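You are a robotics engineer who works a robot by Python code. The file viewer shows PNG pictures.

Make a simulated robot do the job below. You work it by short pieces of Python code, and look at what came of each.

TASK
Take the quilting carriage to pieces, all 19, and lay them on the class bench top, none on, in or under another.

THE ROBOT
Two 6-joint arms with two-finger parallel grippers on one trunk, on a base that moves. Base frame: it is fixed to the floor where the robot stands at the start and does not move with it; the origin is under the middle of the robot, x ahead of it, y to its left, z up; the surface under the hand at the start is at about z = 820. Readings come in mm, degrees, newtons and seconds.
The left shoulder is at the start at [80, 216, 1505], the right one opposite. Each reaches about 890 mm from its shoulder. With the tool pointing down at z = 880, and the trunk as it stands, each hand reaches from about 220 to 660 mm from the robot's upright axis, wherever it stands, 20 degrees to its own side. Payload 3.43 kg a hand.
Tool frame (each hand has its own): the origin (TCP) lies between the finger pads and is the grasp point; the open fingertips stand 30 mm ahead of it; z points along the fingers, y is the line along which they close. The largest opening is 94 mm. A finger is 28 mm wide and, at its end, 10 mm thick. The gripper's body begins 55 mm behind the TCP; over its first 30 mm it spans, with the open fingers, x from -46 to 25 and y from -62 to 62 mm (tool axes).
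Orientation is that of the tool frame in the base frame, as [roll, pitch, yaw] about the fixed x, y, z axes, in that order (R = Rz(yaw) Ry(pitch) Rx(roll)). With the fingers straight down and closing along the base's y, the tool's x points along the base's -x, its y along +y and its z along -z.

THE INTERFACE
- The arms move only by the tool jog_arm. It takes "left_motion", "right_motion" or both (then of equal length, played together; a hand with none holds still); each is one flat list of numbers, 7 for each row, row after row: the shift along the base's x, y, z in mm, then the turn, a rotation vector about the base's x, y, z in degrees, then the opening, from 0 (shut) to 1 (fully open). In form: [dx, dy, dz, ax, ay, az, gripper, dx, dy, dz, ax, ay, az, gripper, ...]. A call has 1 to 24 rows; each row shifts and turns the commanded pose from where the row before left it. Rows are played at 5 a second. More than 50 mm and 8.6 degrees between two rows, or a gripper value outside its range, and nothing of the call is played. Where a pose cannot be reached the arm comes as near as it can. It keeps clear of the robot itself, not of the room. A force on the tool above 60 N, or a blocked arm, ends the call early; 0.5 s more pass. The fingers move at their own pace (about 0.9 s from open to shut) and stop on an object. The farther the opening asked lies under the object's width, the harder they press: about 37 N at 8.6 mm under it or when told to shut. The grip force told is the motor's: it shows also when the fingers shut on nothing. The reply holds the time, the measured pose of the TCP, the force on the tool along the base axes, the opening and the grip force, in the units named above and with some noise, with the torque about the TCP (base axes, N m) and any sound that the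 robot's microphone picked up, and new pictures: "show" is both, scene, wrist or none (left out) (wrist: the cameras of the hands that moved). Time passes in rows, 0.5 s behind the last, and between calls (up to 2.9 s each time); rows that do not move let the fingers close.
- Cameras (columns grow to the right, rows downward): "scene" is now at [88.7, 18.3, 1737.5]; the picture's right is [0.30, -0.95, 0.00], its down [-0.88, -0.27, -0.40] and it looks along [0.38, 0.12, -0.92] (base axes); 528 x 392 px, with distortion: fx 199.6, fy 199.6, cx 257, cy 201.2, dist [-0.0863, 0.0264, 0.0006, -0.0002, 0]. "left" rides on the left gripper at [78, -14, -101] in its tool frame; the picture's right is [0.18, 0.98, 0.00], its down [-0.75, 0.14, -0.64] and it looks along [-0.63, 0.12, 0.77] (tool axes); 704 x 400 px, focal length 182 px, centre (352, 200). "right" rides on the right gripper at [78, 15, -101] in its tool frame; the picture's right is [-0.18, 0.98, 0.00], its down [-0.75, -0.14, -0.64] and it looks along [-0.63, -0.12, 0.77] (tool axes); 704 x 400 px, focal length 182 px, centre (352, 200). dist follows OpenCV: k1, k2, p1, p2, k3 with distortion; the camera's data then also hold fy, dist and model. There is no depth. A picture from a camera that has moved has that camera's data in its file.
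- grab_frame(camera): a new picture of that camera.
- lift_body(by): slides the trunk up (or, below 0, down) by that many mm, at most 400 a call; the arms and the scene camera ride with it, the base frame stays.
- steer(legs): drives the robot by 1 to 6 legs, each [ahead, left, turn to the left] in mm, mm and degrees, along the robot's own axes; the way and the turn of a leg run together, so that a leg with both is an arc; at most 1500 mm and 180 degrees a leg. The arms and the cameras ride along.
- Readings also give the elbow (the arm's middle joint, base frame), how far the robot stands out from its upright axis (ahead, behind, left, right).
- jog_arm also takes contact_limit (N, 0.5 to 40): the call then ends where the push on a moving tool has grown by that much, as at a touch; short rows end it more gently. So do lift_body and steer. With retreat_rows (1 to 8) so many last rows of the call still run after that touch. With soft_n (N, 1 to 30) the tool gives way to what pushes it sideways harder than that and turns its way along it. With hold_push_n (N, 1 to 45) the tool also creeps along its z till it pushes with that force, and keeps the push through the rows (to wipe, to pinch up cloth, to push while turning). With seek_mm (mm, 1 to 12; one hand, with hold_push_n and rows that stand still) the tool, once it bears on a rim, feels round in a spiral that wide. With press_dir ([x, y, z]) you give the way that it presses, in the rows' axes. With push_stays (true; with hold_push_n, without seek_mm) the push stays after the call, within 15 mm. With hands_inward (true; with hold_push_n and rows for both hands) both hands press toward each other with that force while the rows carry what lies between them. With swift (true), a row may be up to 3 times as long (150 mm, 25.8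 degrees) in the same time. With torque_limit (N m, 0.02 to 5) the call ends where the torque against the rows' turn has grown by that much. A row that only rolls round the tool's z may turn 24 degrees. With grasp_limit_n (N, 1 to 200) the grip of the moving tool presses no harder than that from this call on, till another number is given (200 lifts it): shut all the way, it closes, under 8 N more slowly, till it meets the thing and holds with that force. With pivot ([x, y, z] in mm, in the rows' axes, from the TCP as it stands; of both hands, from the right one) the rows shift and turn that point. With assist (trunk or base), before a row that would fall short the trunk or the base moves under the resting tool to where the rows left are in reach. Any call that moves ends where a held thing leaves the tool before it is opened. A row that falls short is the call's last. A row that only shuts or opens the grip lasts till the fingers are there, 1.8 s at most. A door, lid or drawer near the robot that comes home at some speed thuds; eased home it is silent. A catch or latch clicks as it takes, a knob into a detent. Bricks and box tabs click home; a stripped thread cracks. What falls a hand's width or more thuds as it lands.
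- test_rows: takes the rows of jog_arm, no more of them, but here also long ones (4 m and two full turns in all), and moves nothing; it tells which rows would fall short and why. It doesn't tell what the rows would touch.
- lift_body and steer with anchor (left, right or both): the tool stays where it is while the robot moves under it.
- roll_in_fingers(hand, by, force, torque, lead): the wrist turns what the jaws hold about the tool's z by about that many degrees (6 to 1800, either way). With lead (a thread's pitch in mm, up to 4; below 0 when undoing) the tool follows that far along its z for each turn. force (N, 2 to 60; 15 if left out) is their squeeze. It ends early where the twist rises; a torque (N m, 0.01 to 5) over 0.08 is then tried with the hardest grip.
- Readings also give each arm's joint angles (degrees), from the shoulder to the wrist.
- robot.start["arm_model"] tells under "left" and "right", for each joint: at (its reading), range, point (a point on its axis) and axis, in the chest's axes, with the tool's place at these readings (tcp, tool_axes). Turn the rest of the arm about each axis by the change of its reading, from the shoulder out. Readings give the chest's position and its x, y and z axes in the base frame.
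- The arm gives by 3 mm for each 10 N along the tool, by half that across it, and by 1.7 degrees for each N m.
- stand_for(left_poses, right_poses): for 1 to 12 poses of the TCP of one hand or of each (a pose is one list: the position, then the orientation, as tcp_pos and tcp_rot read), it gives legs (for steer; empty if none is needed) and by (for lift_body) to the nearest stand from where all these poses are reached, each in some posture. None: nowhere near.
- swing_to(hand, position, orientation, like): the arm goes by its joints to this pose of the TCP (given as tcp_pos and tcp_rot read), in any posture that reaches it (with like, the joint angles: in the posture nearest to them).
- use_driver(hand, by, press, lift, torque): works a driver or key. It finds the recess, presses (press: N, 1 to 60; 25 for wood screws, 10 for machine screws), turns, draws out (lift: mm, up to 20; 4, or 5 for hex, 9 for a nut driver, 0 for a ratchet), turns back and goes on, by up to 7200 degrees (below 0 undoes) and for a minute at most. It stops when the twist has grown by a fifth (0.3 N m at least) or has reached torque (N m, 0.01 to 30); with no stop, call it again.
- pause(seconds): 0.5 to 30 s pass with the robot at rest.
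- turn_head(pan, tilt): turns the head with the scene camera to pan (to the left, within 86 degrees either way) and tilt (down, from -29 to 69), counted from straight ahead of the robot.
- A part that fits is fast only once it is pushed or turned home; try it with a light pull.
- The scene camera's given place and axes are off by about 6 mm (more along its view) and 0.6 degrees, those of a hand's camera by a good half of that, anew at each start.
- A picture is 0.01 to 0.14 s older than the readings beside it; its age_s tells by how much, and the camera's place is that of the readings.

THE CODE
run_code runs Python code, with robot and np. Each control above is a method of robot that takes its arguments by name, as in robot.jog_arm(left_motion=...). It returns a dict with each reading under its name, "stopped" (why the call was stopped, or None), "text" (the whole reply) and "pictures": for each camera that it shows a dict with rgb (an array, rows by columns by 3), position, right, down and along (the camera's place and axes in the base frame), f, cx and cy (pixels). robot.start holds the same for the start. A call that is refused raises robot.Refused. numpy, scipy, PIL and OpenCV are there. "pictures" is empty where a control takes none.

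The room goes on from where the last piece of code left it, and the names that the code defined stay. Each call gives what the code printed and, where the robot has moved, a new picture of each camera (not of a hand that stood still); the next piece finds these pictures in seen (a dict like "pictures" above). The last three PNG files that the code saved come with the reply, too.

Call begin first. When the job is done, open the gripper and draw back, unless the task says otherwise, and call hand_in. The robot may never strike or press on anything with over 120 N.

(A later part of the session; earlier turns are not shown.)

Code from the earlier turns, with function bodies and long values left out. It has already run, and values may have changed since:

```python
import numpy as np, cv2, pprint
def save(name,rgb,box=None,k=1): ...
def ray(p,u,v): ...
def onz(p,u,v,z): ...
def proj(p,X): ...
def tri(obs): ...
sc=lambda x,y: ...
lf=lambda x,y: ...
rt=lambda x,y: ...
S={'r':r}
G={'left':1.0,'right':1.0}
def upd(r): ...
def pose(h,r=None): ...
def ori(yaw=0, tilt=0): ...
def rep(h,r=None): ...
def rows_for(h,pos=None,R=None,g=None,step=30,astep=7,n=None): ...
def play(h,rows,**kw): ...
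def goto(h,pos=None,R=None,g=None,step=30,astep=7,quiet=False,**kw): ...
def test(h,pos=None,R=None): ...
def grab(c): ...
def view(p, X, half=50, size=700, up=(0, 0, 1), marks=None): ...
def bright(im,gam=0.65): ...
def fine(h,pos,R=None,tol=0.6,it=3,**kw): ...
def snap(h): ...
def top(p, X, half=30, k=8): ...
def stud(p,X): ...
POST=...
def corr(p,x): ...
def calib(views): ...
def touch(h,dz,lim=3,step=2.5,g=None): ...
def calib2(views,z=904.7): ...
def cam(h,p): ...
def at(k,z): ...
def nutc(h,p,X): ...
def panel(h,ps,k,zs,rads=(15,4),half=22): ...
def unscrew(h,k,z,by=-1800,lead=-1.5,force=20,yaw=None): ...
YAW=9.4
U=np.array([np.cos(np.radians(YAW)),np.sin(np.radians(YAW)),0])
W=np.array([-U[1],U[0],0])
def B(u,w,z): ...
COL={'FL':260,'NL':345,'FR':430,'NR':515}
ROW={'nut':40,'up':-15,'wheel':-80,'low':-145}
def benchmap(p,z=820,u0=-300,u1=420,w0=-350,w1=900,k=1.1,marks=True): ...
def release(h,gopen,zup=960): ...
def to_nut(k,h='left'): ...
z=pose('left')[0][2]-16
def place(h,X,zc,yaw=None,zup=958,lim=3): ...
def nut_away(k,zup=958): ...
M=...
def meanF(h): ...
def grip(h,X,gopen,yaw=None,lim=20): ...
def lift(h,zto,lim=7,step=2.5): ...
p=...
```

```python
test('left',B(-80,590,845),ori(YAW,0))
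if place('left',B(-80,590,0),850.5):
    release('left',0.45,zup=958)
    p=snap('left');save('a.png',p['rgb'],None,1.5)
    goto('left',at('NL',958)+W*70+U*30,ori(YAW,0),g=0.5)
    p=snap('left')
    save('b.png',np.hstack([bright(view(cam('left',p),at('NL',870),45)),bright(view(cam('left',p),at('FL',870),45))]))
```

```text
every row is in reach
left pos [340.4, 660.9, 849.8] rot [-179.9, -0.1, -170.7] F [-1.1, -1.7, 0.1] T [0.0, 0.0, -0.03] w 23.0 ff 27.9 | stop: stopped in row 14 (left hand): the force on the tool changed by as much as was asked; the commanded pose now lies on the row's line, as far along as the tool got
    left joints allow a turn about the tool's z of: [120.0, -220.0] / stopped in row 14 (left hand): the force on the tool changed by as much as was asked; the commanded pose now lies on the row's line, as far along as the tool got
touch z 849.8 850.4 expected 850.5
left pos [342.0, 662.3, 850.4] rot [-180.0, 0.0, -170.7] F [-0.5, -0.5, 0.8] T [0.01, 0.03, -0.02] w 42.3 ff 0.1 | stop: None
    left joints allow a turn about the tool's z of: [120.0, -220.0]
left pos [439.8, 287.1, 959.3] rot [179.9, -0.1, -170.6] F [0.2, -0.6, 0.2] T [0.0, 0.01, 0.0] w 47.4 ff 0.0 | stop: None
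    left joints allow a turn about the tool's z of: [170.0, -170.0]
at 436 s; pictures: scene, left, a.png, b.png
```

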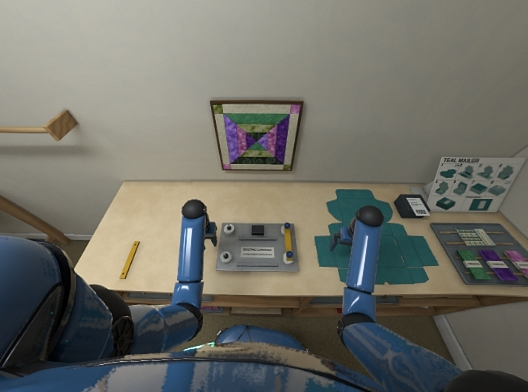

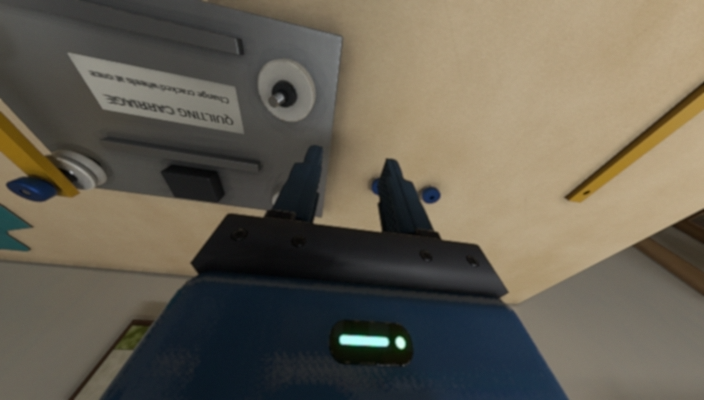

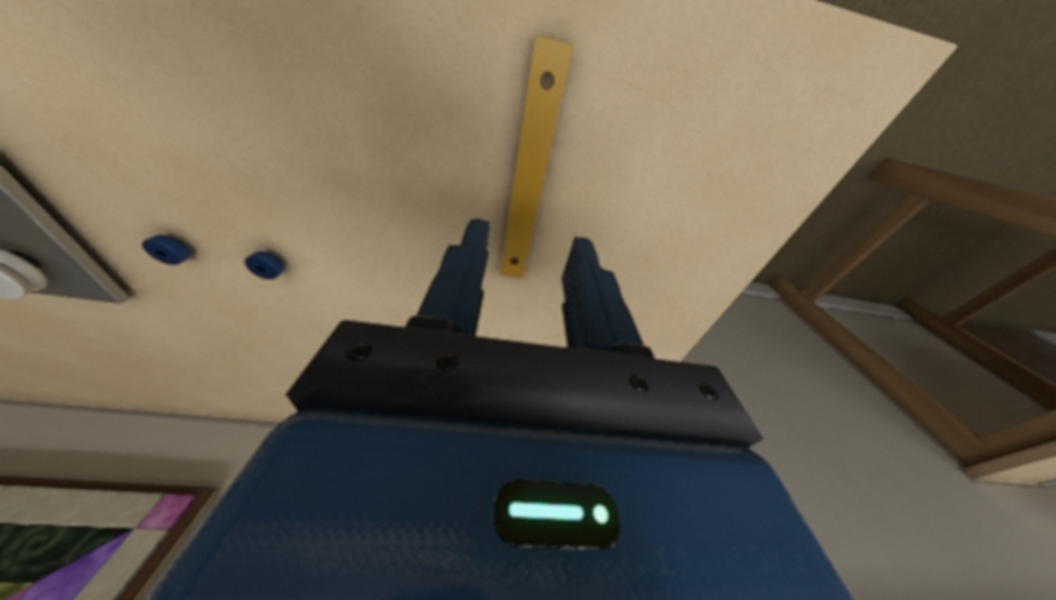

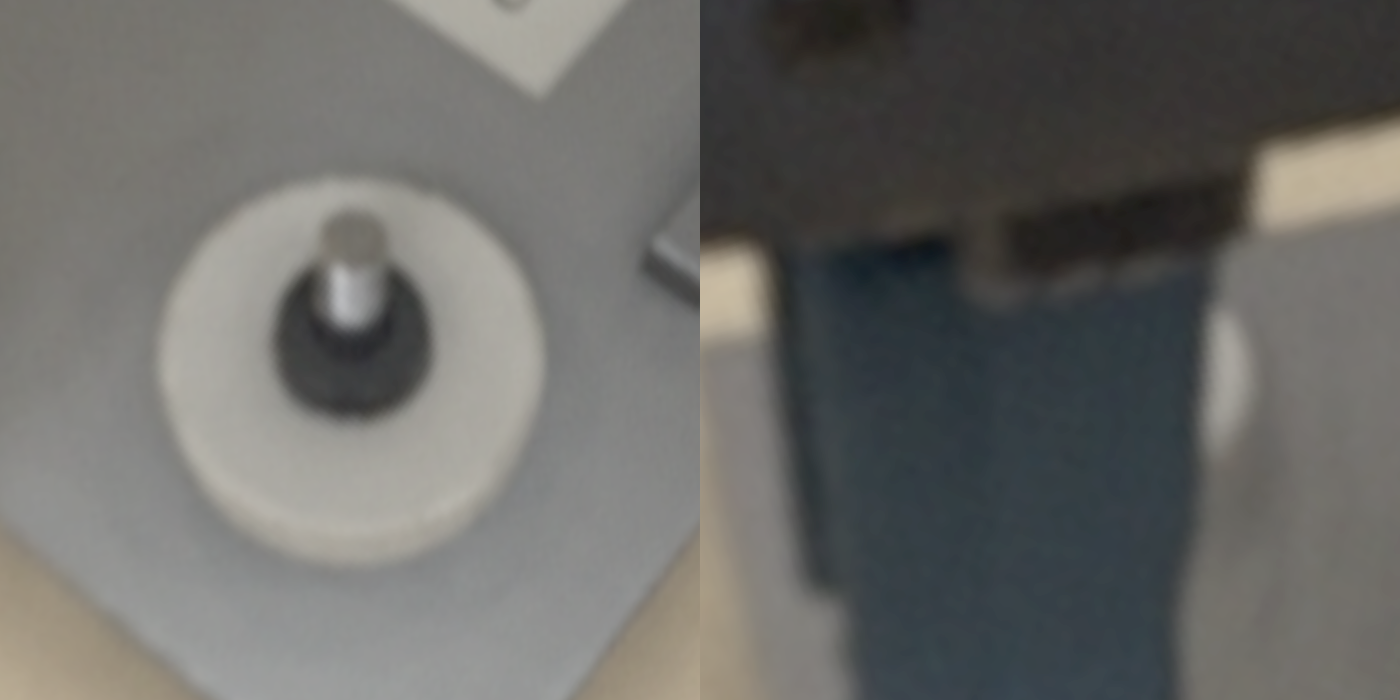

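```python
def feel_grip(k,ztouch,gopen,up=1.5,lim=15,h='left',zup=958):
    R=ori(YAW,0)
    goto(h,at(k,zup),R,g=gopen,quiet=True)
    fine(h,at(k,945),R,tol=1.0,it=2)
    r=goto(h,at(k,ztouch+8),R,step=5,contact_limit=5,quiet=True)
    if r['stopped']: return False
    fine(h,at(k,ztouch+7),R,tol=0.8,it=2)
    r=touch(h,-13,3,1.0)
    if not r['stopped']: return False
    z=pose(h)[0][2]
    if abs(z-ztouch)>3: print('unexpected height',z); return False
    fine(h,at(k,z+up),R,tol=0.7,it=2); rep(h)
    S['zgrip']=pose(h)[0][2]-z
    play(h,[[0]*6+[0.0]]*7,grasp_limit_n=lim)
    for i in range(3):
        F=meanF(h); print('F',F,'w',S['r'][h+'_grip_width'],'ff',S['r'][h+'_finger_force'])
        if np.linalg.norm(F[:2])<2: break
        d=np.clip(F[:2]*0.12,-1.5,1.5)
        play(h,[[d[0],d[1],0,0,0,0,0.0]])
    return True
def look_held(k,z,name='a.png',h='left'):
    p=grab(h); q=cam(h,p)
    save(name,np.hstack([bright(view(q,pose(h)[0]-[0,0,25],40,500)),bright(view(q,at(k,z),45,500))]))
if feel_grip('NL',895,0.38):
    ok=lift('left',955); look_held('NL',866)
```

```text
left pos [423.9, 215.5, 898.0] rot [179.7, -0.1, -170.6] F [0.5, -0.3, 0.8] T [0.0, 0.02, 0.02] w 35.5 ff 0.1 | stop: stopped in row 7 (left hand): the force on the tool changed by as much as was asked; the commanded pose now lies on the row's line, as far along as the tool got
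    left joints allow a turn about the tool's z of: [180.0, -160.0] / stopped in row 7 (left hand): the force on the tool changed by as much as was asked; the commanded pose now lies on the row's line, as far along as the tool got
left pos [423.9, 214.7, 897.4] rot [-179.8, -0.2, -170.5] F [-1.1, 0.1, -0.3] T [-0.01, -0.01, -0.01] w 35.5 ff 0.1 | stop: None
    left joints allow a turn about the tool's z of: [180.0, -160.0]
F [-0.9  3.2  1.5] w 19.6 ff 12.6
F [0.9 1.1 1. ] w 19.6 ff 12.5
left pos [423.9, 215.6, 957.1] rot [-179.9, -0.1, -170.6] F [-0.6, -0.1, 0.5] T [0.06, 0.01, 0.0] w 19.6 ff 12.7 | stop: None
    left joints allow a turn about the tool's z of: [180.0, -160.0]
at 454 s; pictures: scene, left, a.png
```

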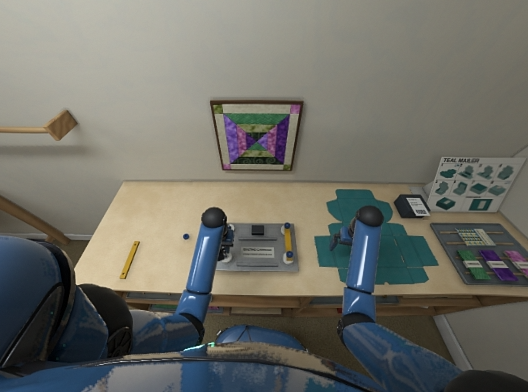

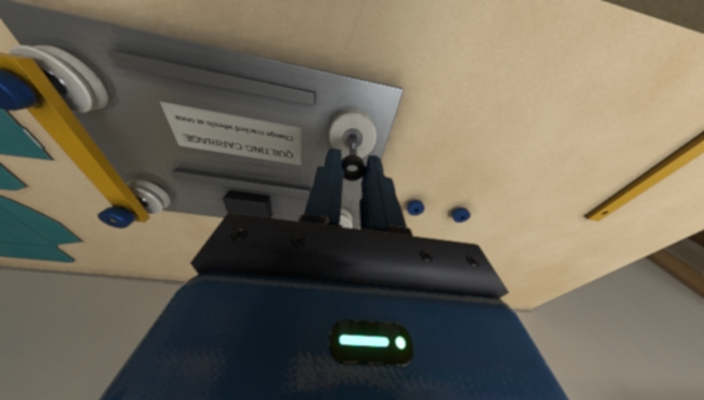

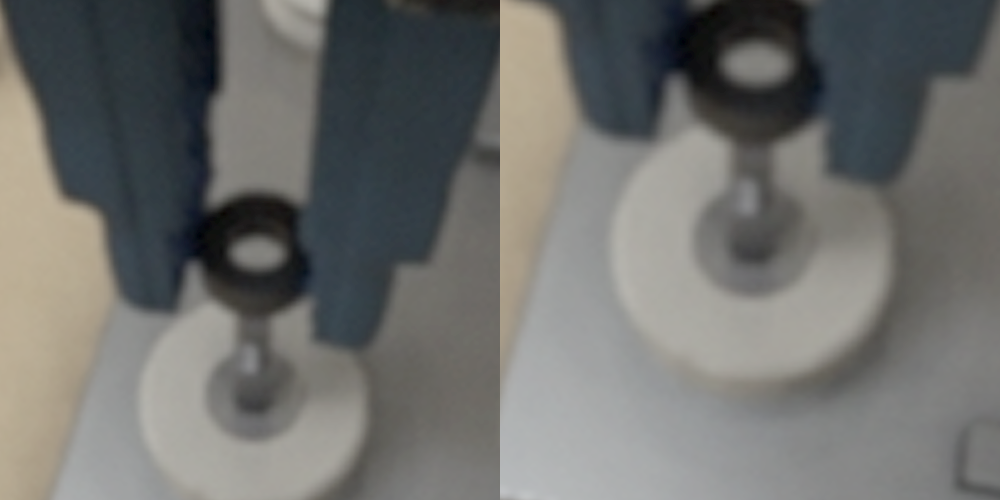

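```python
def put(row,k,zc,gopen,name='b.png'):
    X=B(ROW[row],COL[k],0)
    if place('left',X,zc):
        release('left',gopen,zup=958)
        p=snap('left');save(name,p['rgb'],(150,0,600,260),2)
        return True
    print('PLACE FAILED'); return False
if put('up','NL',850,0.36):
    if feel_grip('FL',897,0.38,up=1.0):
        ok=lift('left',955); look_held('FL',866)
```

```text
left pos [443.3, 432.4, 850.2] rot [-180.0, -0.2, -170.5] F [-0.7, 0.1, 0.5] T [0.02, 0.0, 0.0] w 19.6 ff 13.0 | stop: stopped in row 14 (left hand): the force on the tool changed by as much as was asked; the commanded pose now lies on the row's line, as far along as the tool got
    left joints allow a turn about the tool's z of: [150.0, -190.0] / stopped in row 14 (left hand): the force on the tool changed by as much as was asked; the commanded pose now lies on the row's line, as far along as the tool got
touch z 850.2 849.9 expected 850
left pos [443.1, 432.7, 850.3] rot [-180.0, -0.2, -170.6] F [0.4, -1.2, 1.4] T [0.03, -0.03, -0.02] w 34.4 ff 0.0 | stop: None
    left joints allow a turn about the tool's z of: [150.0, -190.0]
left pos [561.9, 239.1, 897.4] rot [179.7, -0.1, -170.5] F [0.5, -0.3, 0.9] T [-0.03, -0.02, 0.01] w 36.1 ff 0.1 | stop: stopped in row 9 (left hand): the force on the tool changed by as much as was asked; the commanded pose now lies on the row's line, as far along as the tool got
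    left joints allow a turn about the tool's z of: [170.0, -160.0] / stopped in row 9 (left hand): the force on the tool changed by as much as was asked; the commanded pose now lies on the row's line, as far along as the tool got
left pos [561.5, 239.3, 898.5] rot [-179.9, -0.1, -170.4] F [0.1, 0.7, -0.6] T [-0.01, -0.03, 0.01] w 36.1 ff 0.1 | stop: None
    left joints allow a turn about the tool's z of: [180.0, -160.0]
F [ 0.2  0.1 -0.2] w 19.1 ff 14.3
left pos [560.7, 237.5, 956.6] rot [179.8, 0.2, -170.5] F [-0.9, 0.1, -0.2] T [-0.01, 0.03, 0.01] w 19.1 ff 13.8 | stop: None
    left joints allow a turn about the tool's z of: [180.0, -160.0]
at 485 s; pictures: scene, left, b.png, a.png
```

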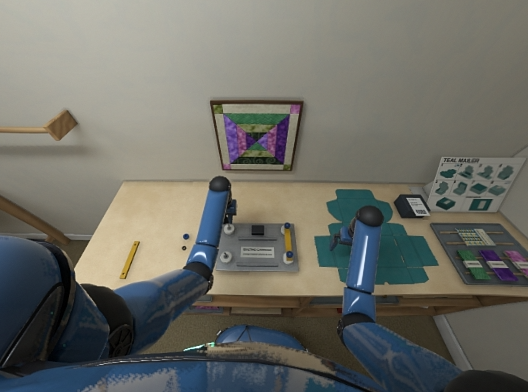

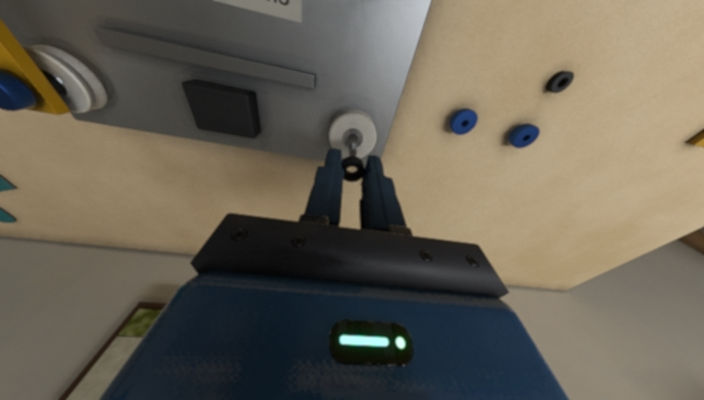

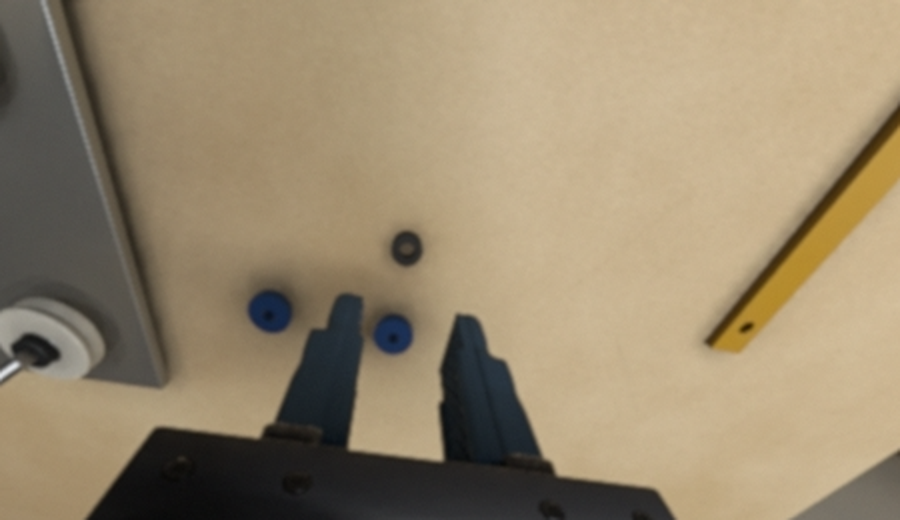

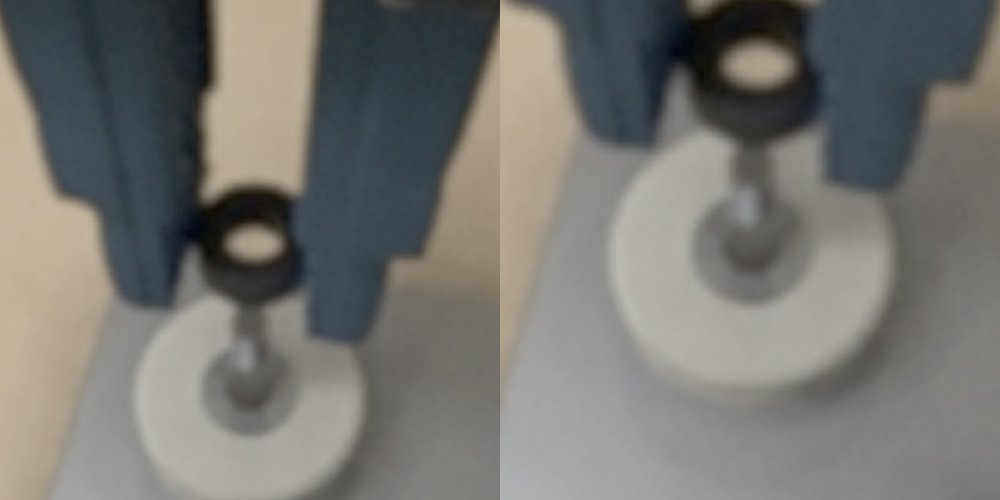

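```python
def take_wheel(k):
    R=ori(YAW,0)
    goto('left',at(k,958),R,g=0.72,quiet=True)
    fine('left',at(k,945),R,tol=1.0,it=2)
    goto('left',at(k,908),R,step=8,quiet=True)
    if not grip('left',at(k,881),0.72,lim=20): return False
    if not 46<S['r']['left_grip_width']<53: print('width?'); return False
    return lift('left',955)
if put('up','FL',850.5,0.36):
    ok=take_wheel('NL'); look_held('NL',850)
```

```text
left pos [458.2, 348.8, 851.3] rot [-180.0, -0.1, -170.5] F [0.2, 0.0, 0.4] T [0.03, -0.06, -0.01] w 19.1 ff 14.4 | stop: stopped in row 11 (left hand): the force on the tool changed by as much as was asked; the commanded pose now lies on the row's line, as far along as the tool got
    left joints allow a turn about the tool's z of: [160.0, -180.0] / stopped in row 11 (left hand): the force on the tool changed by as much as was asked; the commanded pose now lies on the row's line, as far along as the tool got
touch z 851.3 851.3 expected 850.5
left pos [455.7, 348.3, 850.4] rot [-180.0, -0.1, -170.5] F [-0.3, 0.7, 0.3] T [-0.02, 0.03, 0.02] w 34.3 ff 0.1 | stop: None
    left joints allow a turn about the tool's z of: [160.0, -180.0]
left pos [424.8, 216.4, 881.0] rot [179.8, 0.4, -170.5] F [0.2, -0.8, -0.4] T [0.0, 0.03, 0.01] w 67.1 ff 0.1 | stop: None
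    left joints allow a turn about the tool's z of: [180.0, -160.0]
F [-0.4  0.2  0.7] w 49.4 ff 17.6
left pos [424.9, 214.6, 953.0] rot [179.8, 0.4, -170.5] F [-0.6, 0.1, -0.3] T [-0.02, 0.02, 0.02] w 49.4 ff 17.8 | stop: None
    left joints allow a turn about the tool's z of: [180.0, -160.0]
at 517 s; pictures: scene, left, b.png, a.png
```

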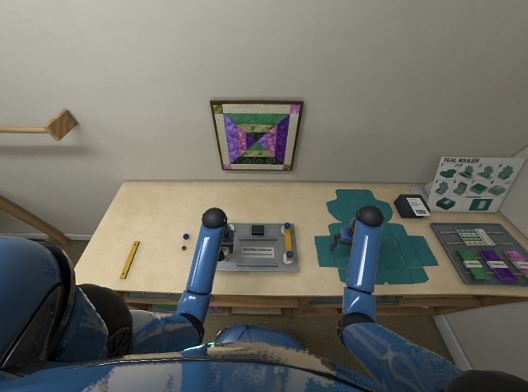

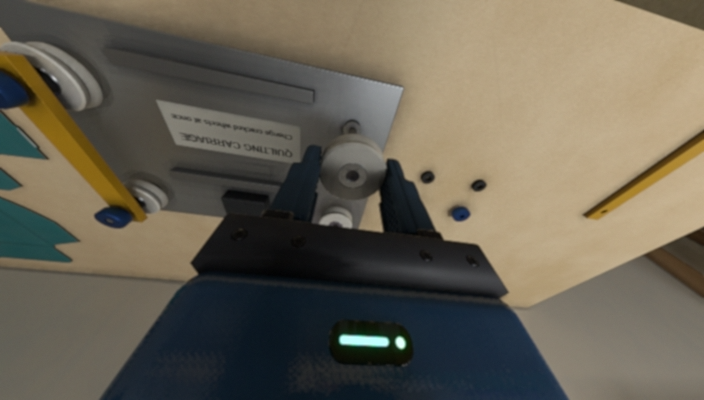

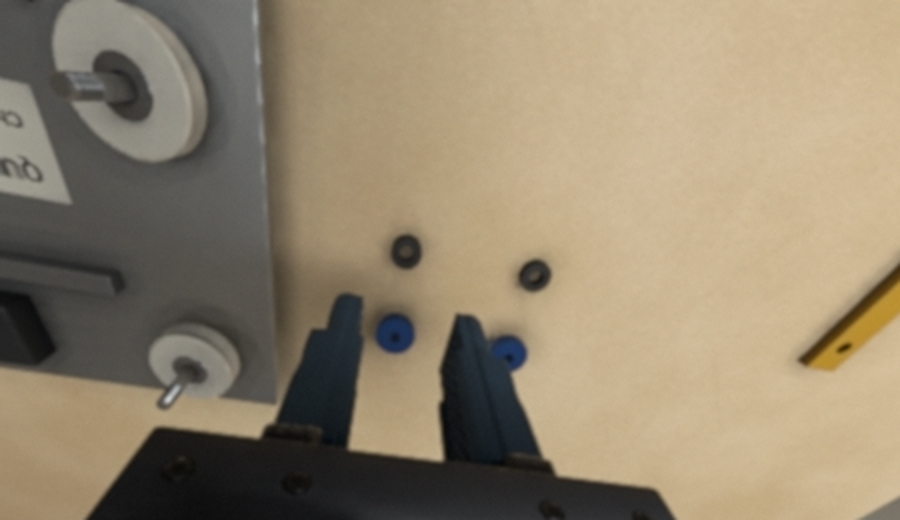

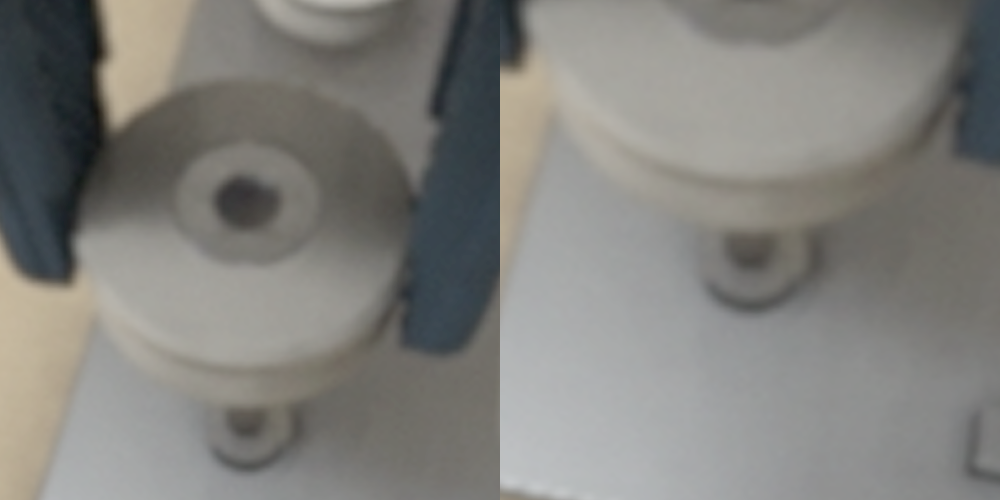

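```python
if put('wheel','NL',851,0.68):
    if take_wheel('FL'):
        look_held('FL',850)
        if put('wheel','FL',851,0.68):
            p=grab('left')
            save('c.png',np.hstack([bright(view(cam('left',p),at('NL',860),45)),bright(view(cam('left',p),at('FL',860),45))]))
```

```text
left pos [378.3, 421.0, 850.6] rot [179.7, 0.0, -170.8] F [-0.4, 0.1, 0.9] T [0.0, -0.05, 0.01] w 49.4 ff 17.8 | stop: stopped in row 12 (left hand): the force on the tool changed by as much as was asked; the commanded pose now lies on the row's line, as far along as the tool got
    left joints allow a turn about the tool's z of: [140.0, -190.0] / stopped in row 12 (left hand): the force on the tool changed by as much as was asked; the commanded pose now lies on the row's line, as far along as the tool got
touch z 850.6 850.5 expected 851
left pos [378.2, 420.9, 850.2] rot [179.8, 0.2, -170.9] F [-0.4, -0.2, -0.4] T [-0.02, 0.0, -0.03] w 64.5 ff 0.1 | stop: None
    left joints allow a turn about the tool's z of: [140.0, -190.0]
left pos [562.2, 237.9, 880.2] rot [179.9, -0.2, -170.3] F [0.7, -0.1, -0.6] T [0.01, -0.04, 0.01] w 67.4 ff 0.0 | stop: None
    left joints allow a turn about the tool's z of: [170.0, -160.0]
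F [-0.4  0.   1.2] w 49.7 ff 17.7
left pos [562.1, 237.7, 956.0] rot [179.8, -0.3, -170.3] F [-0.3, 0.0, -0.7] T [-0.03, 0.01, -0.01] w 49.7 ff 18.2 | stop: None
    left joints allow a turn about the tool's z of: [170.0, -160.0]
left pos [393.2, 338.1, 852.0] rot [-179.9, 0.2, -170.5] F [-0.7, -0.2, 0.2] T [0.02, -0.02, 0.01] w 49.7 ff 17.7 | stop: stopped in row 12 (left hand): the force on the tool changed by as much as was asked; the commanded pose now lies on the row's line, as far along as the tool got
    left joints allow a turn about the tool's z of: [160.0, -180.0] / stopped in row 12 (left hand): the force on the tool changed by as much as was asked; the commanded pose now lies on the row's line, as far along as the tool got
touch z 852.0 852.0 expected 851
left pos [392.9, 338.5, 851.7] rot [-179.9, 0.2, -170.5] F [0.3, 0.9, 0.5] T [0.0, 0.0, -0.02] w 64.3 ff 0.1 | stop: None
    left joints allow a turn about the tool's z of: [160.0, -180.0]
at 559 s; pictures: scene, left, a.png, b.png, c.png
```

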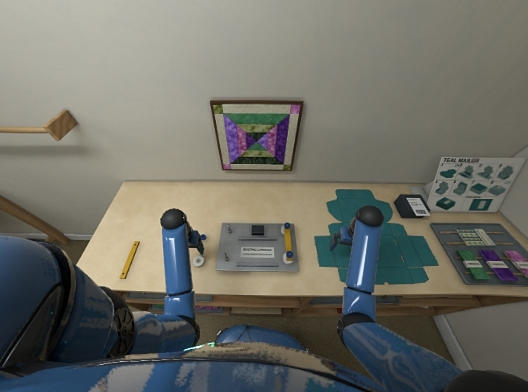

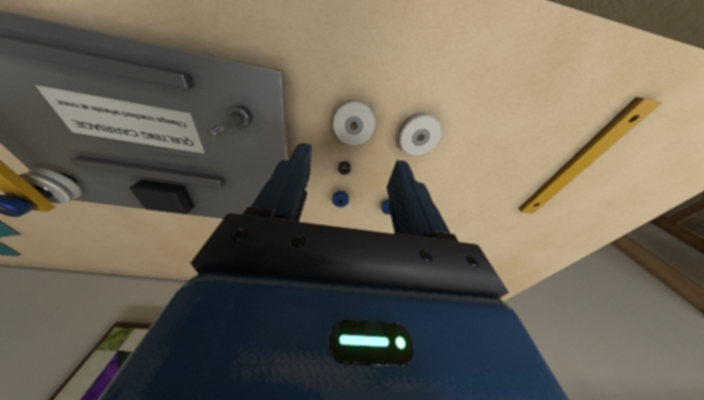

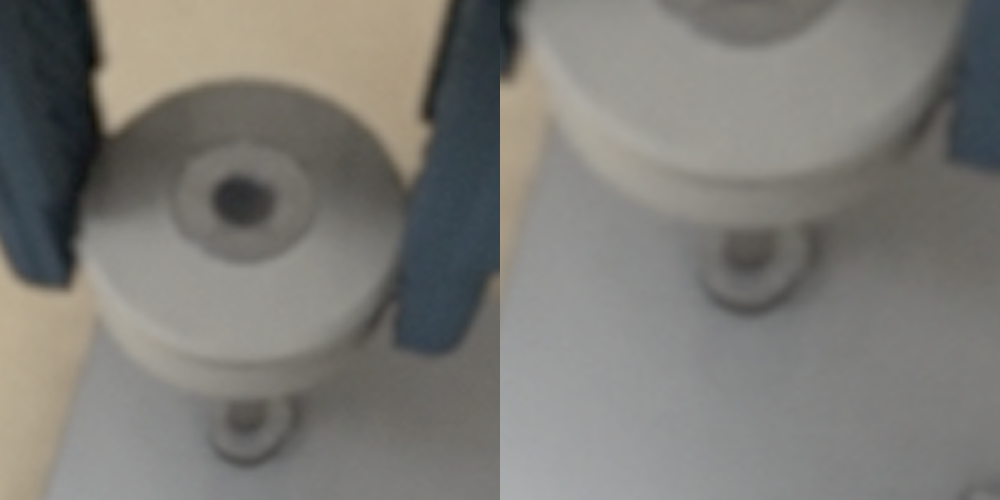

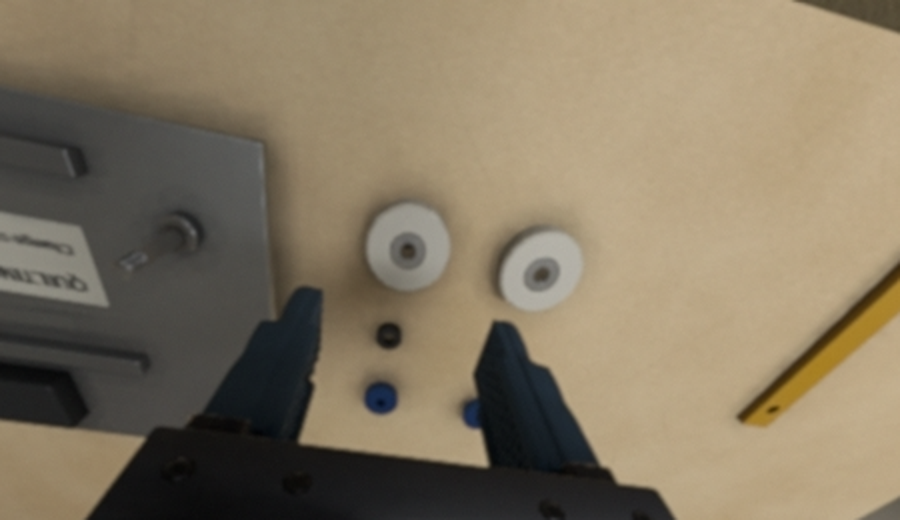

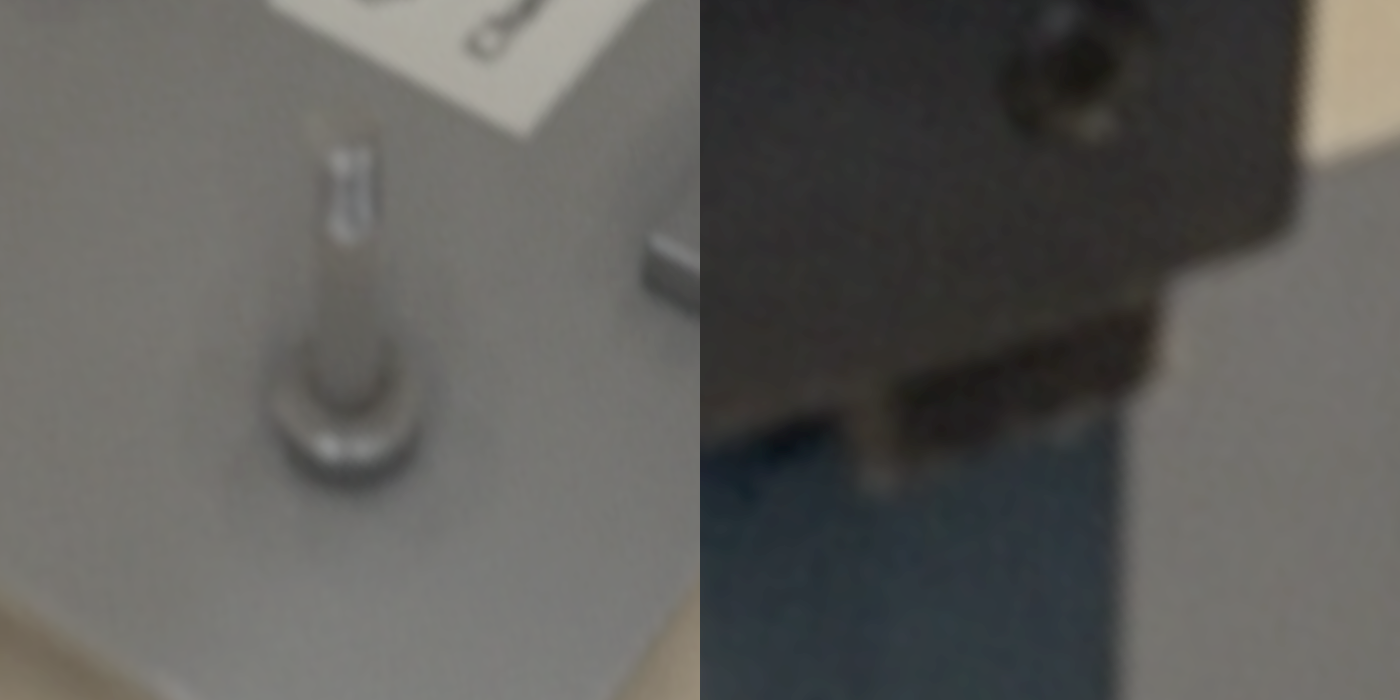

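```python
if feel_grip('NL',869,0.38,up=1.0):
    ok=lift('left',955,lim=6); look_held('NL',845)
```

```text
left pos [423.3, 216.1, 868.6] rot [179.8, 0.3, -170.9] F [1.0, -0.4, 1.0] T [0.02, -0.01, -0.03] w 35.3 ff 0.1 | stop: stopped in row 11 (left hand): the force on the tool changed by as much as was asked; the commanded pose now lies on the row's line, as far along as the tool got
    left joints allow a turn about the tool's z of: [180.0, -160.0] / stopped in row 11 (left hand): the force on the tool changed by as much as was asked; the commanded pose now lies on the row's line, as far along as the tool got
left pos [424.7, 215.8, 867.7] rot [179.8, -0.4, -170.2] F [-1.0, 0.1, 0.4] T [0.01, 0.01, -0.02] w 35.3 ff 0.0 | stop: None
    left joints allow a turn about the tool's z of: [180.0, -160.0]
F [ 0.1  0.1 -0. ] w 19.2 ff 12.9
left pos [423.6, 215.3, 957.6] rot [-179.8, 0.0, -170.2] F [0.7, 0.2, -0.1] T [0.0, -0.02, 0.0] w 19.2 ff 12.7 | stop: None
    left joints allow a turn about the tool's z of: [180.0, -160.0]
at 581 s; pictures: scene, left, a.png
```

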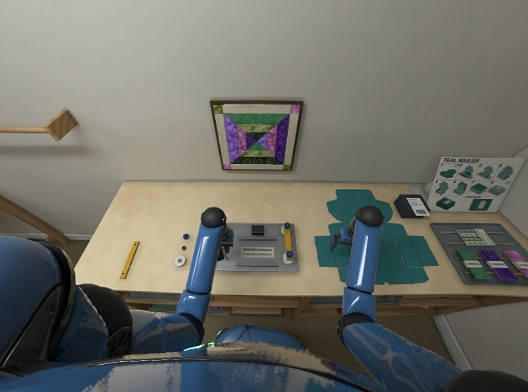

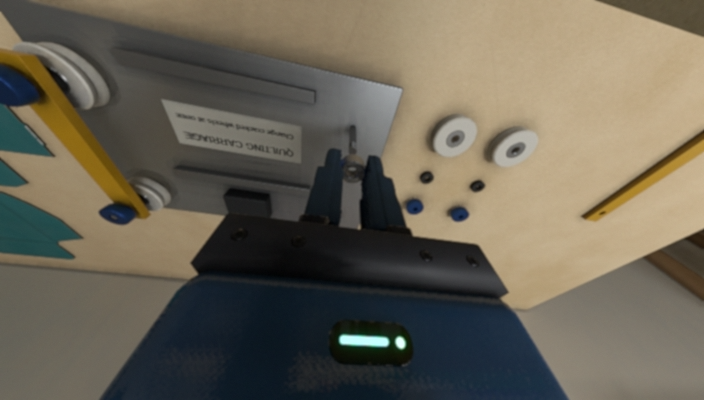

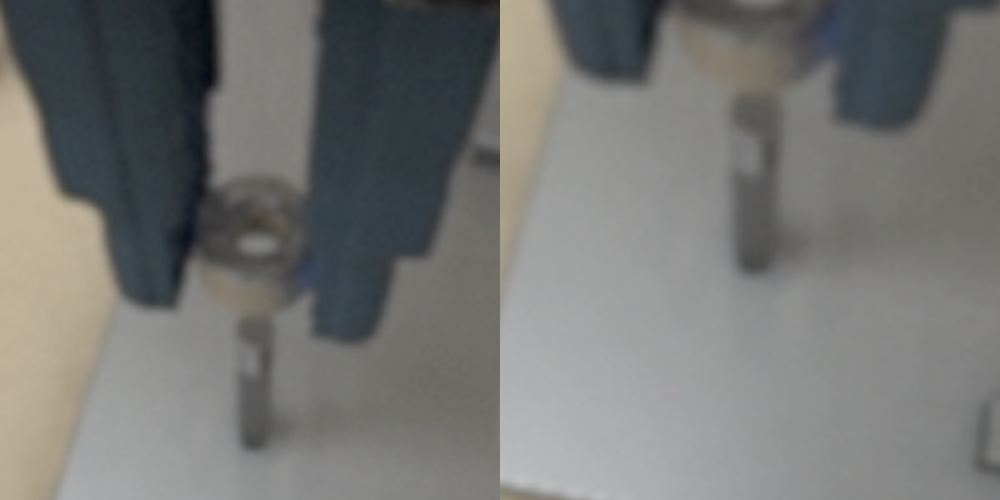

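```python
test('left',B(ROW['low'],COL['NL'],958),ori(YAW,0));test('left',B(ROW['low'],COL['FL'],958),ori(YAW,0))
if put('low','NL',849.5,0.36):
    if feel_grip('FL',869,0.38,up=1.0) and lift('left',955,lim=6):
        look_held('FL',845)
        if 17<S['r']['left_grip_width']<22: put('low','FL',850,0.36,'c.png')
```

```text
every row is in reach
every row is in reach
left pos [313.7, 411.5, 852.5] rot [179.9, -0.1, -170.6] F [0.0, 0.3, 0.5] T [-0.01, 0.02, 0.02] w 19.2 ff 13.2 | stop: stopped in row 11 (left hand): the force on the tool changed by as much as was asked; the commanded pose now lies on the row's line, as far along as the tool got
    left joints allow a turn about the tool's z of: [140.0, -200.0] / stopped in row 11 (left hand): the force on the tool changed by as much as was asked; the commanded pose now lies on the row's line, as far along as the tool got
touch z 852.5 851.3 expected 849.5
left pos [314.4, 411.0, 851.6] rot [-179.9, -0.1, -170.6] F [-0.1, 0.5, -0.7] T [0.0, -0.02, 0.0] w 34.2 ff 0.1 | stop: None
    left joints allow a turn about the tool's z of: [140.0, -200.0]
left pos [562.0, 237.9, 867.3] rot [180.0, 0.0, -170.8] F [-0.4, 0.5, 0.8] T [0.02, -0.01, 0.02] w 36.4 ff 0.0 | stop: stopped in row 12 (left hand): the force on the tool changed by as much as was asked; the commanded pose now lies on the row's line, as far along as the tool got
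    left joints allow a turn about the tool's z of: [170.0, -160.0] / stopped in row 12 (left hand): the force on the tool changed by as much as was asked; the commanded pose now lies on the row's line, as far along as the tool got
left pos [561.5, 238.0, 868.2] rot [179.9, 0.0, -170.2] F [0.2, -0.3, 0.0] T [-0.04, 0.02, 0.01] w 36.4 ff 0.0 | stop: None
    left joints allow a turn about the tool's z of: [180.0, -160.0]
F [ 0.1 -0.1 -0.2] w 19.2 ff 13.6
left pos [562.0, 239.6, 957.5] rot [179.9, 0.0, -170.2] F [0.5, -1.0, -0.9] T [0.04, -0.03, 0.01] w 19.2 ff 13.4 | stop: None
    left joints allow a turn about the tool's z of: [180.0, -160.0]
left pos [329.0, 327.6, 850.2] rot [-179.9, 0.0, -170.6] F [-0.8, -0.7, 0.1] T [-0.02, 0.0, -0.03] w 19.2 ff 13.9 | stop: stopped in row 12 (left hand): the force on the tool changed by as much as was asked; the commanded pose now lies on the row's line, as far along as the tool got
    left joints allow a turn about the tool's z of: [150.0, -180.0] / stopped in row 12 (left hand): the force on the tool changed by as much as was asked; the commanded pose now lies on the row's line, as far along as the tool got
touch z 850.2 850.6 expected 850
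left pos [328.3, 329.0, 850.3] rot [-179.9, 0.0, -170.6] F [-0.6, 0.3, 0.4] T [-0.03, -0.01, 0.02] w 34.2 ff 0.1 | stop: None
    left joints allow a turn about the tool's z of: [150.0, -180.0]
at 630 s; pictures: scene, left, b.png, a.png, c.png
```

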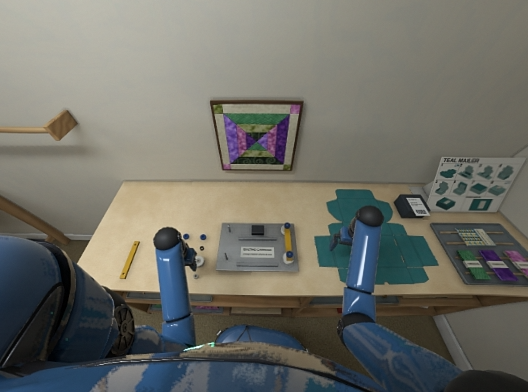

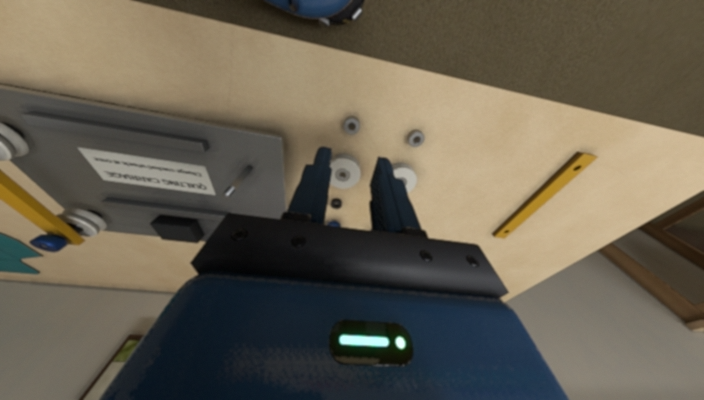

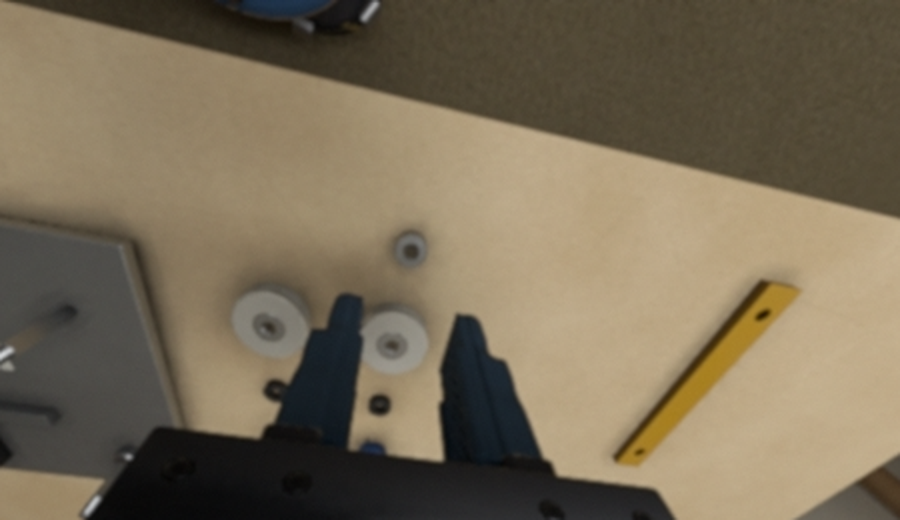

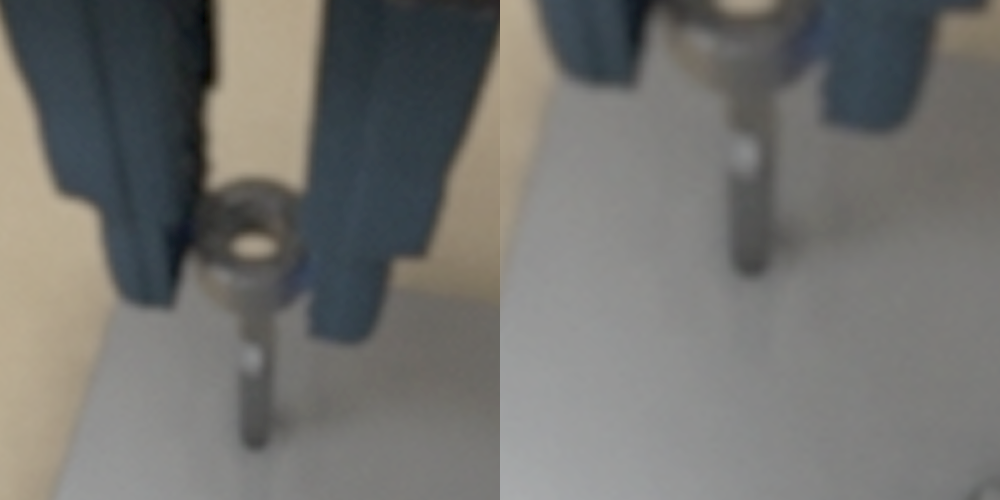

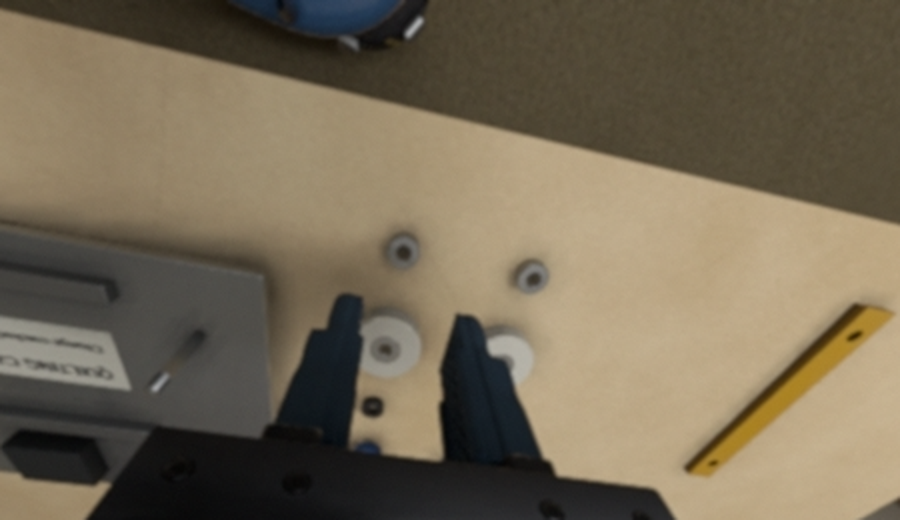

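```python
goto('right',[450,-420,980],ori(0,0))
for k in ('NR','FR'):
    for z in (958,866): print(k,z,end=' ');test('left',at(k,z),ori(YAW,0))
goto('left',[450,300,962],ori(YAW,0),quiet=True)
r=to_nut('NR')
p=grab('left');save('b.png',p['rgb'],(200,60,500,260),3)
d=stud(cam('left',p),POST['NR']); print(onz(cam('left',p),*d[0],904.7))
```

```text
right pos [449.6, -420.7, 979.7] rot [-180.0, 0.2, 179.9] F [-0.3, 0.3, -0.1] T [0.01, 0.04, 0.0] w 94.0 ff 0.0 | stop: None
    right joints allow a turn about the tool's z of: [200.0, -140.0]
NR 958 every row is in reach
NR 866 every row is in reach
FR 958 every row is in reach
FR 866 every row is in reach
left pos [466.1, -50.8, 957.8] rot [-180.0, -0.1, -170.6] F [0.3, -0.3, -0.3] T [0.0, 0.01, -0.01] w 51.4 ff 0.0 | stop: None
    left joints allow a turn about the tool's z of: [210.0, -120.0]
stud seen at [468.3 -51.4 904.7] model [466.8 -49.9 904.7]
left pos [466.9, -48.8, 919.4] rot [-180.0, -0.1, -170.5] F [-0.1, 0.3, -0.1] T [0.01, 0.02, 0.02] w 51.4 ff 0.1 | stop: None
    left joints allow a turn about the tool's z of: [210.0, -120.0]
[468.8 -51.  904.7]
at 639 s; pictures: scene, right, left, b.png
```

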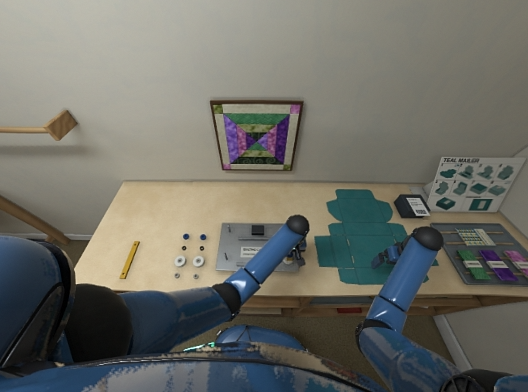

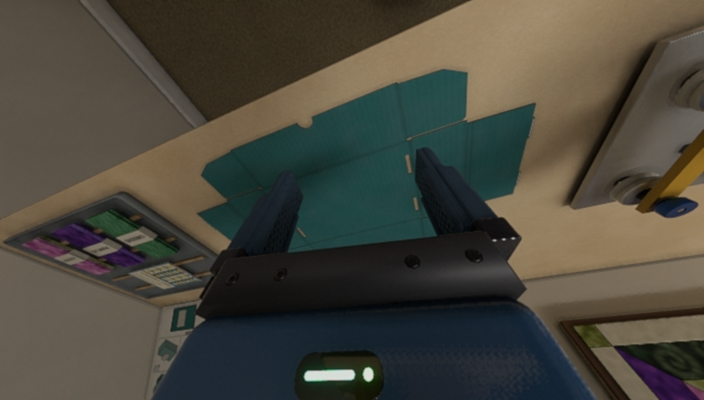

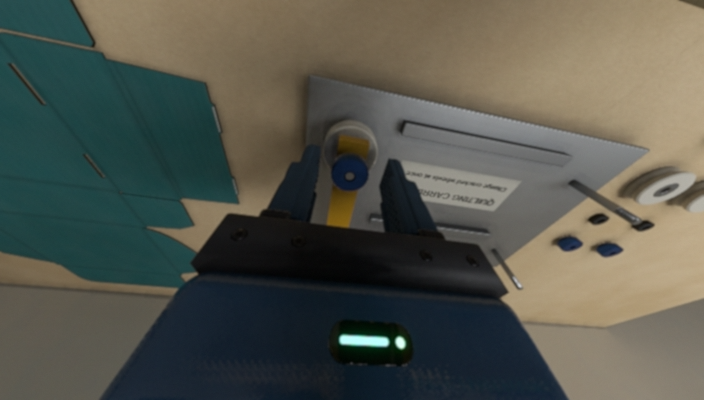

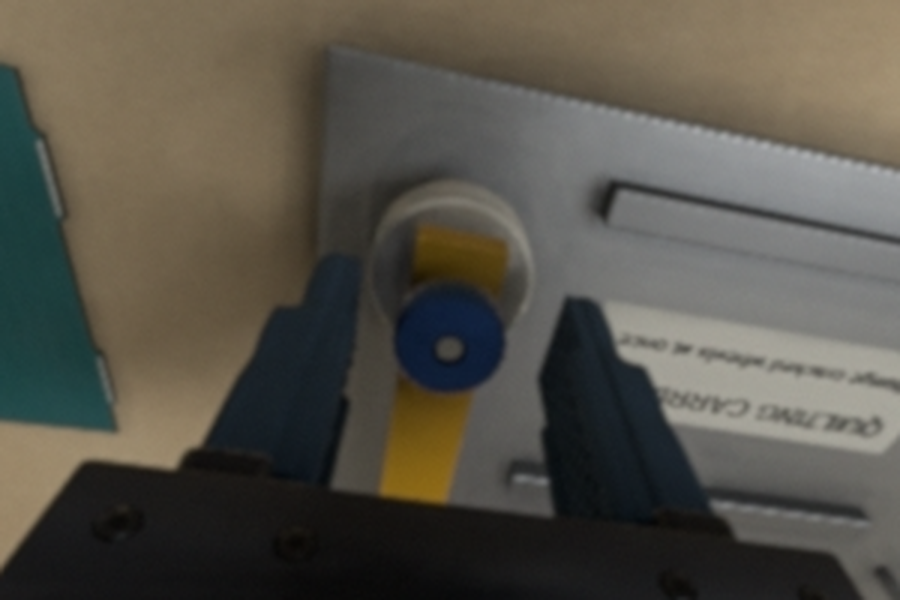

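```python
POST['NR'][:2]=[467.6,-50.7]
r=unscrew('left','NR',920,force=25,yaw=YAW-30)
p=grab('left'); z=pose('left')[0][2]-16
save('a.png',panel('left',[p],'NR',[round(z+d) for d in (-2,0,2,4)],rads=(14,4)))
```

```text
left pos [466.3, -51.3, 923.1] rot [179.6, -0.4, -71.2] F [0.1, -1.1, -0.2] T [0.01, -0.02, -0.02] w 42.3 ff 0.1 | stop: None
    fingers rolled: -850.0 / strokes: 6
wall 124
at 706 s; pictures: scene, left, a.png
```

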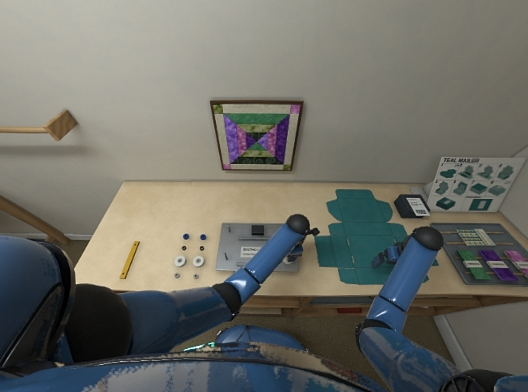

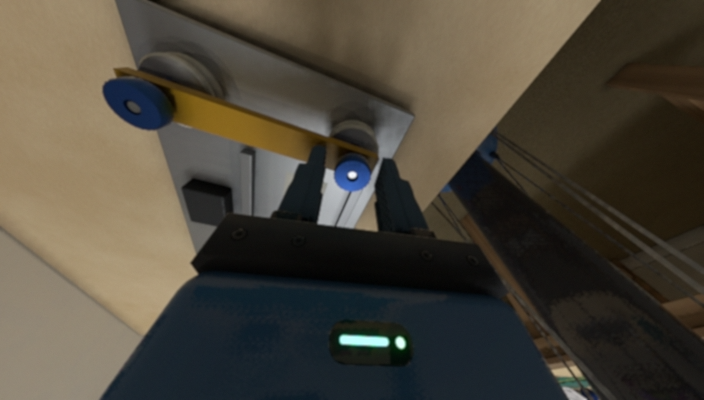

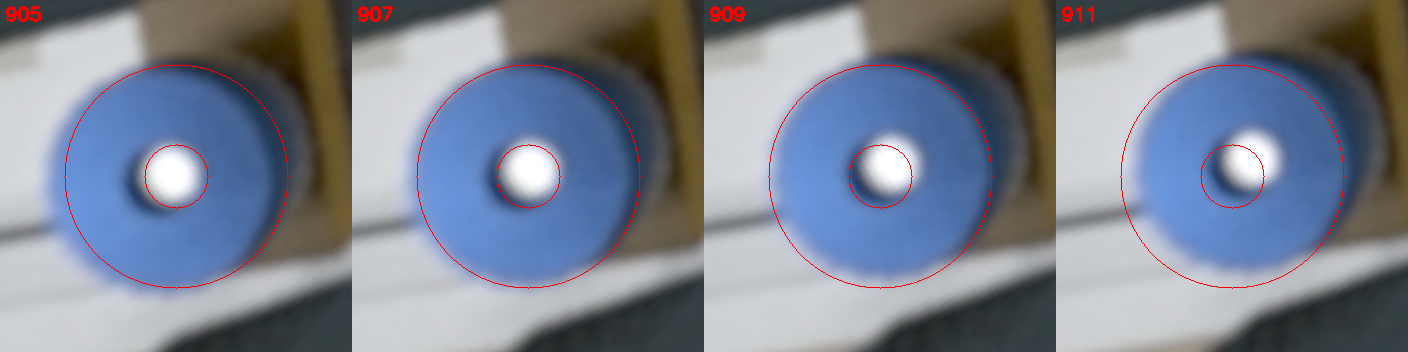

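```python
r=unscrew('left','NR',923.5,force=20,yaw=YAW-30)
p=grab('left'); z=pose('left')[0][2]-16
save('a.png',panel('left',[p],'NR',[round(z+d) for d in (-2,0,2,4)],rads=(14,4)))
```

```text
left pos [467.2, -50.7, 931.0] rot [180.0, 0.3, -70.2] F [-0.5, 1.0, -0.5] T [0.02, -0.02, -0.01] w 27.3 ff 17.8 | stop: it has come off its thread and is still held
    fingers rolled: -670.0 / strokes: 5 / stopped: it has come off its thread and is still held
wall 84
at 758 s; pictures: scene, left, a.png
```

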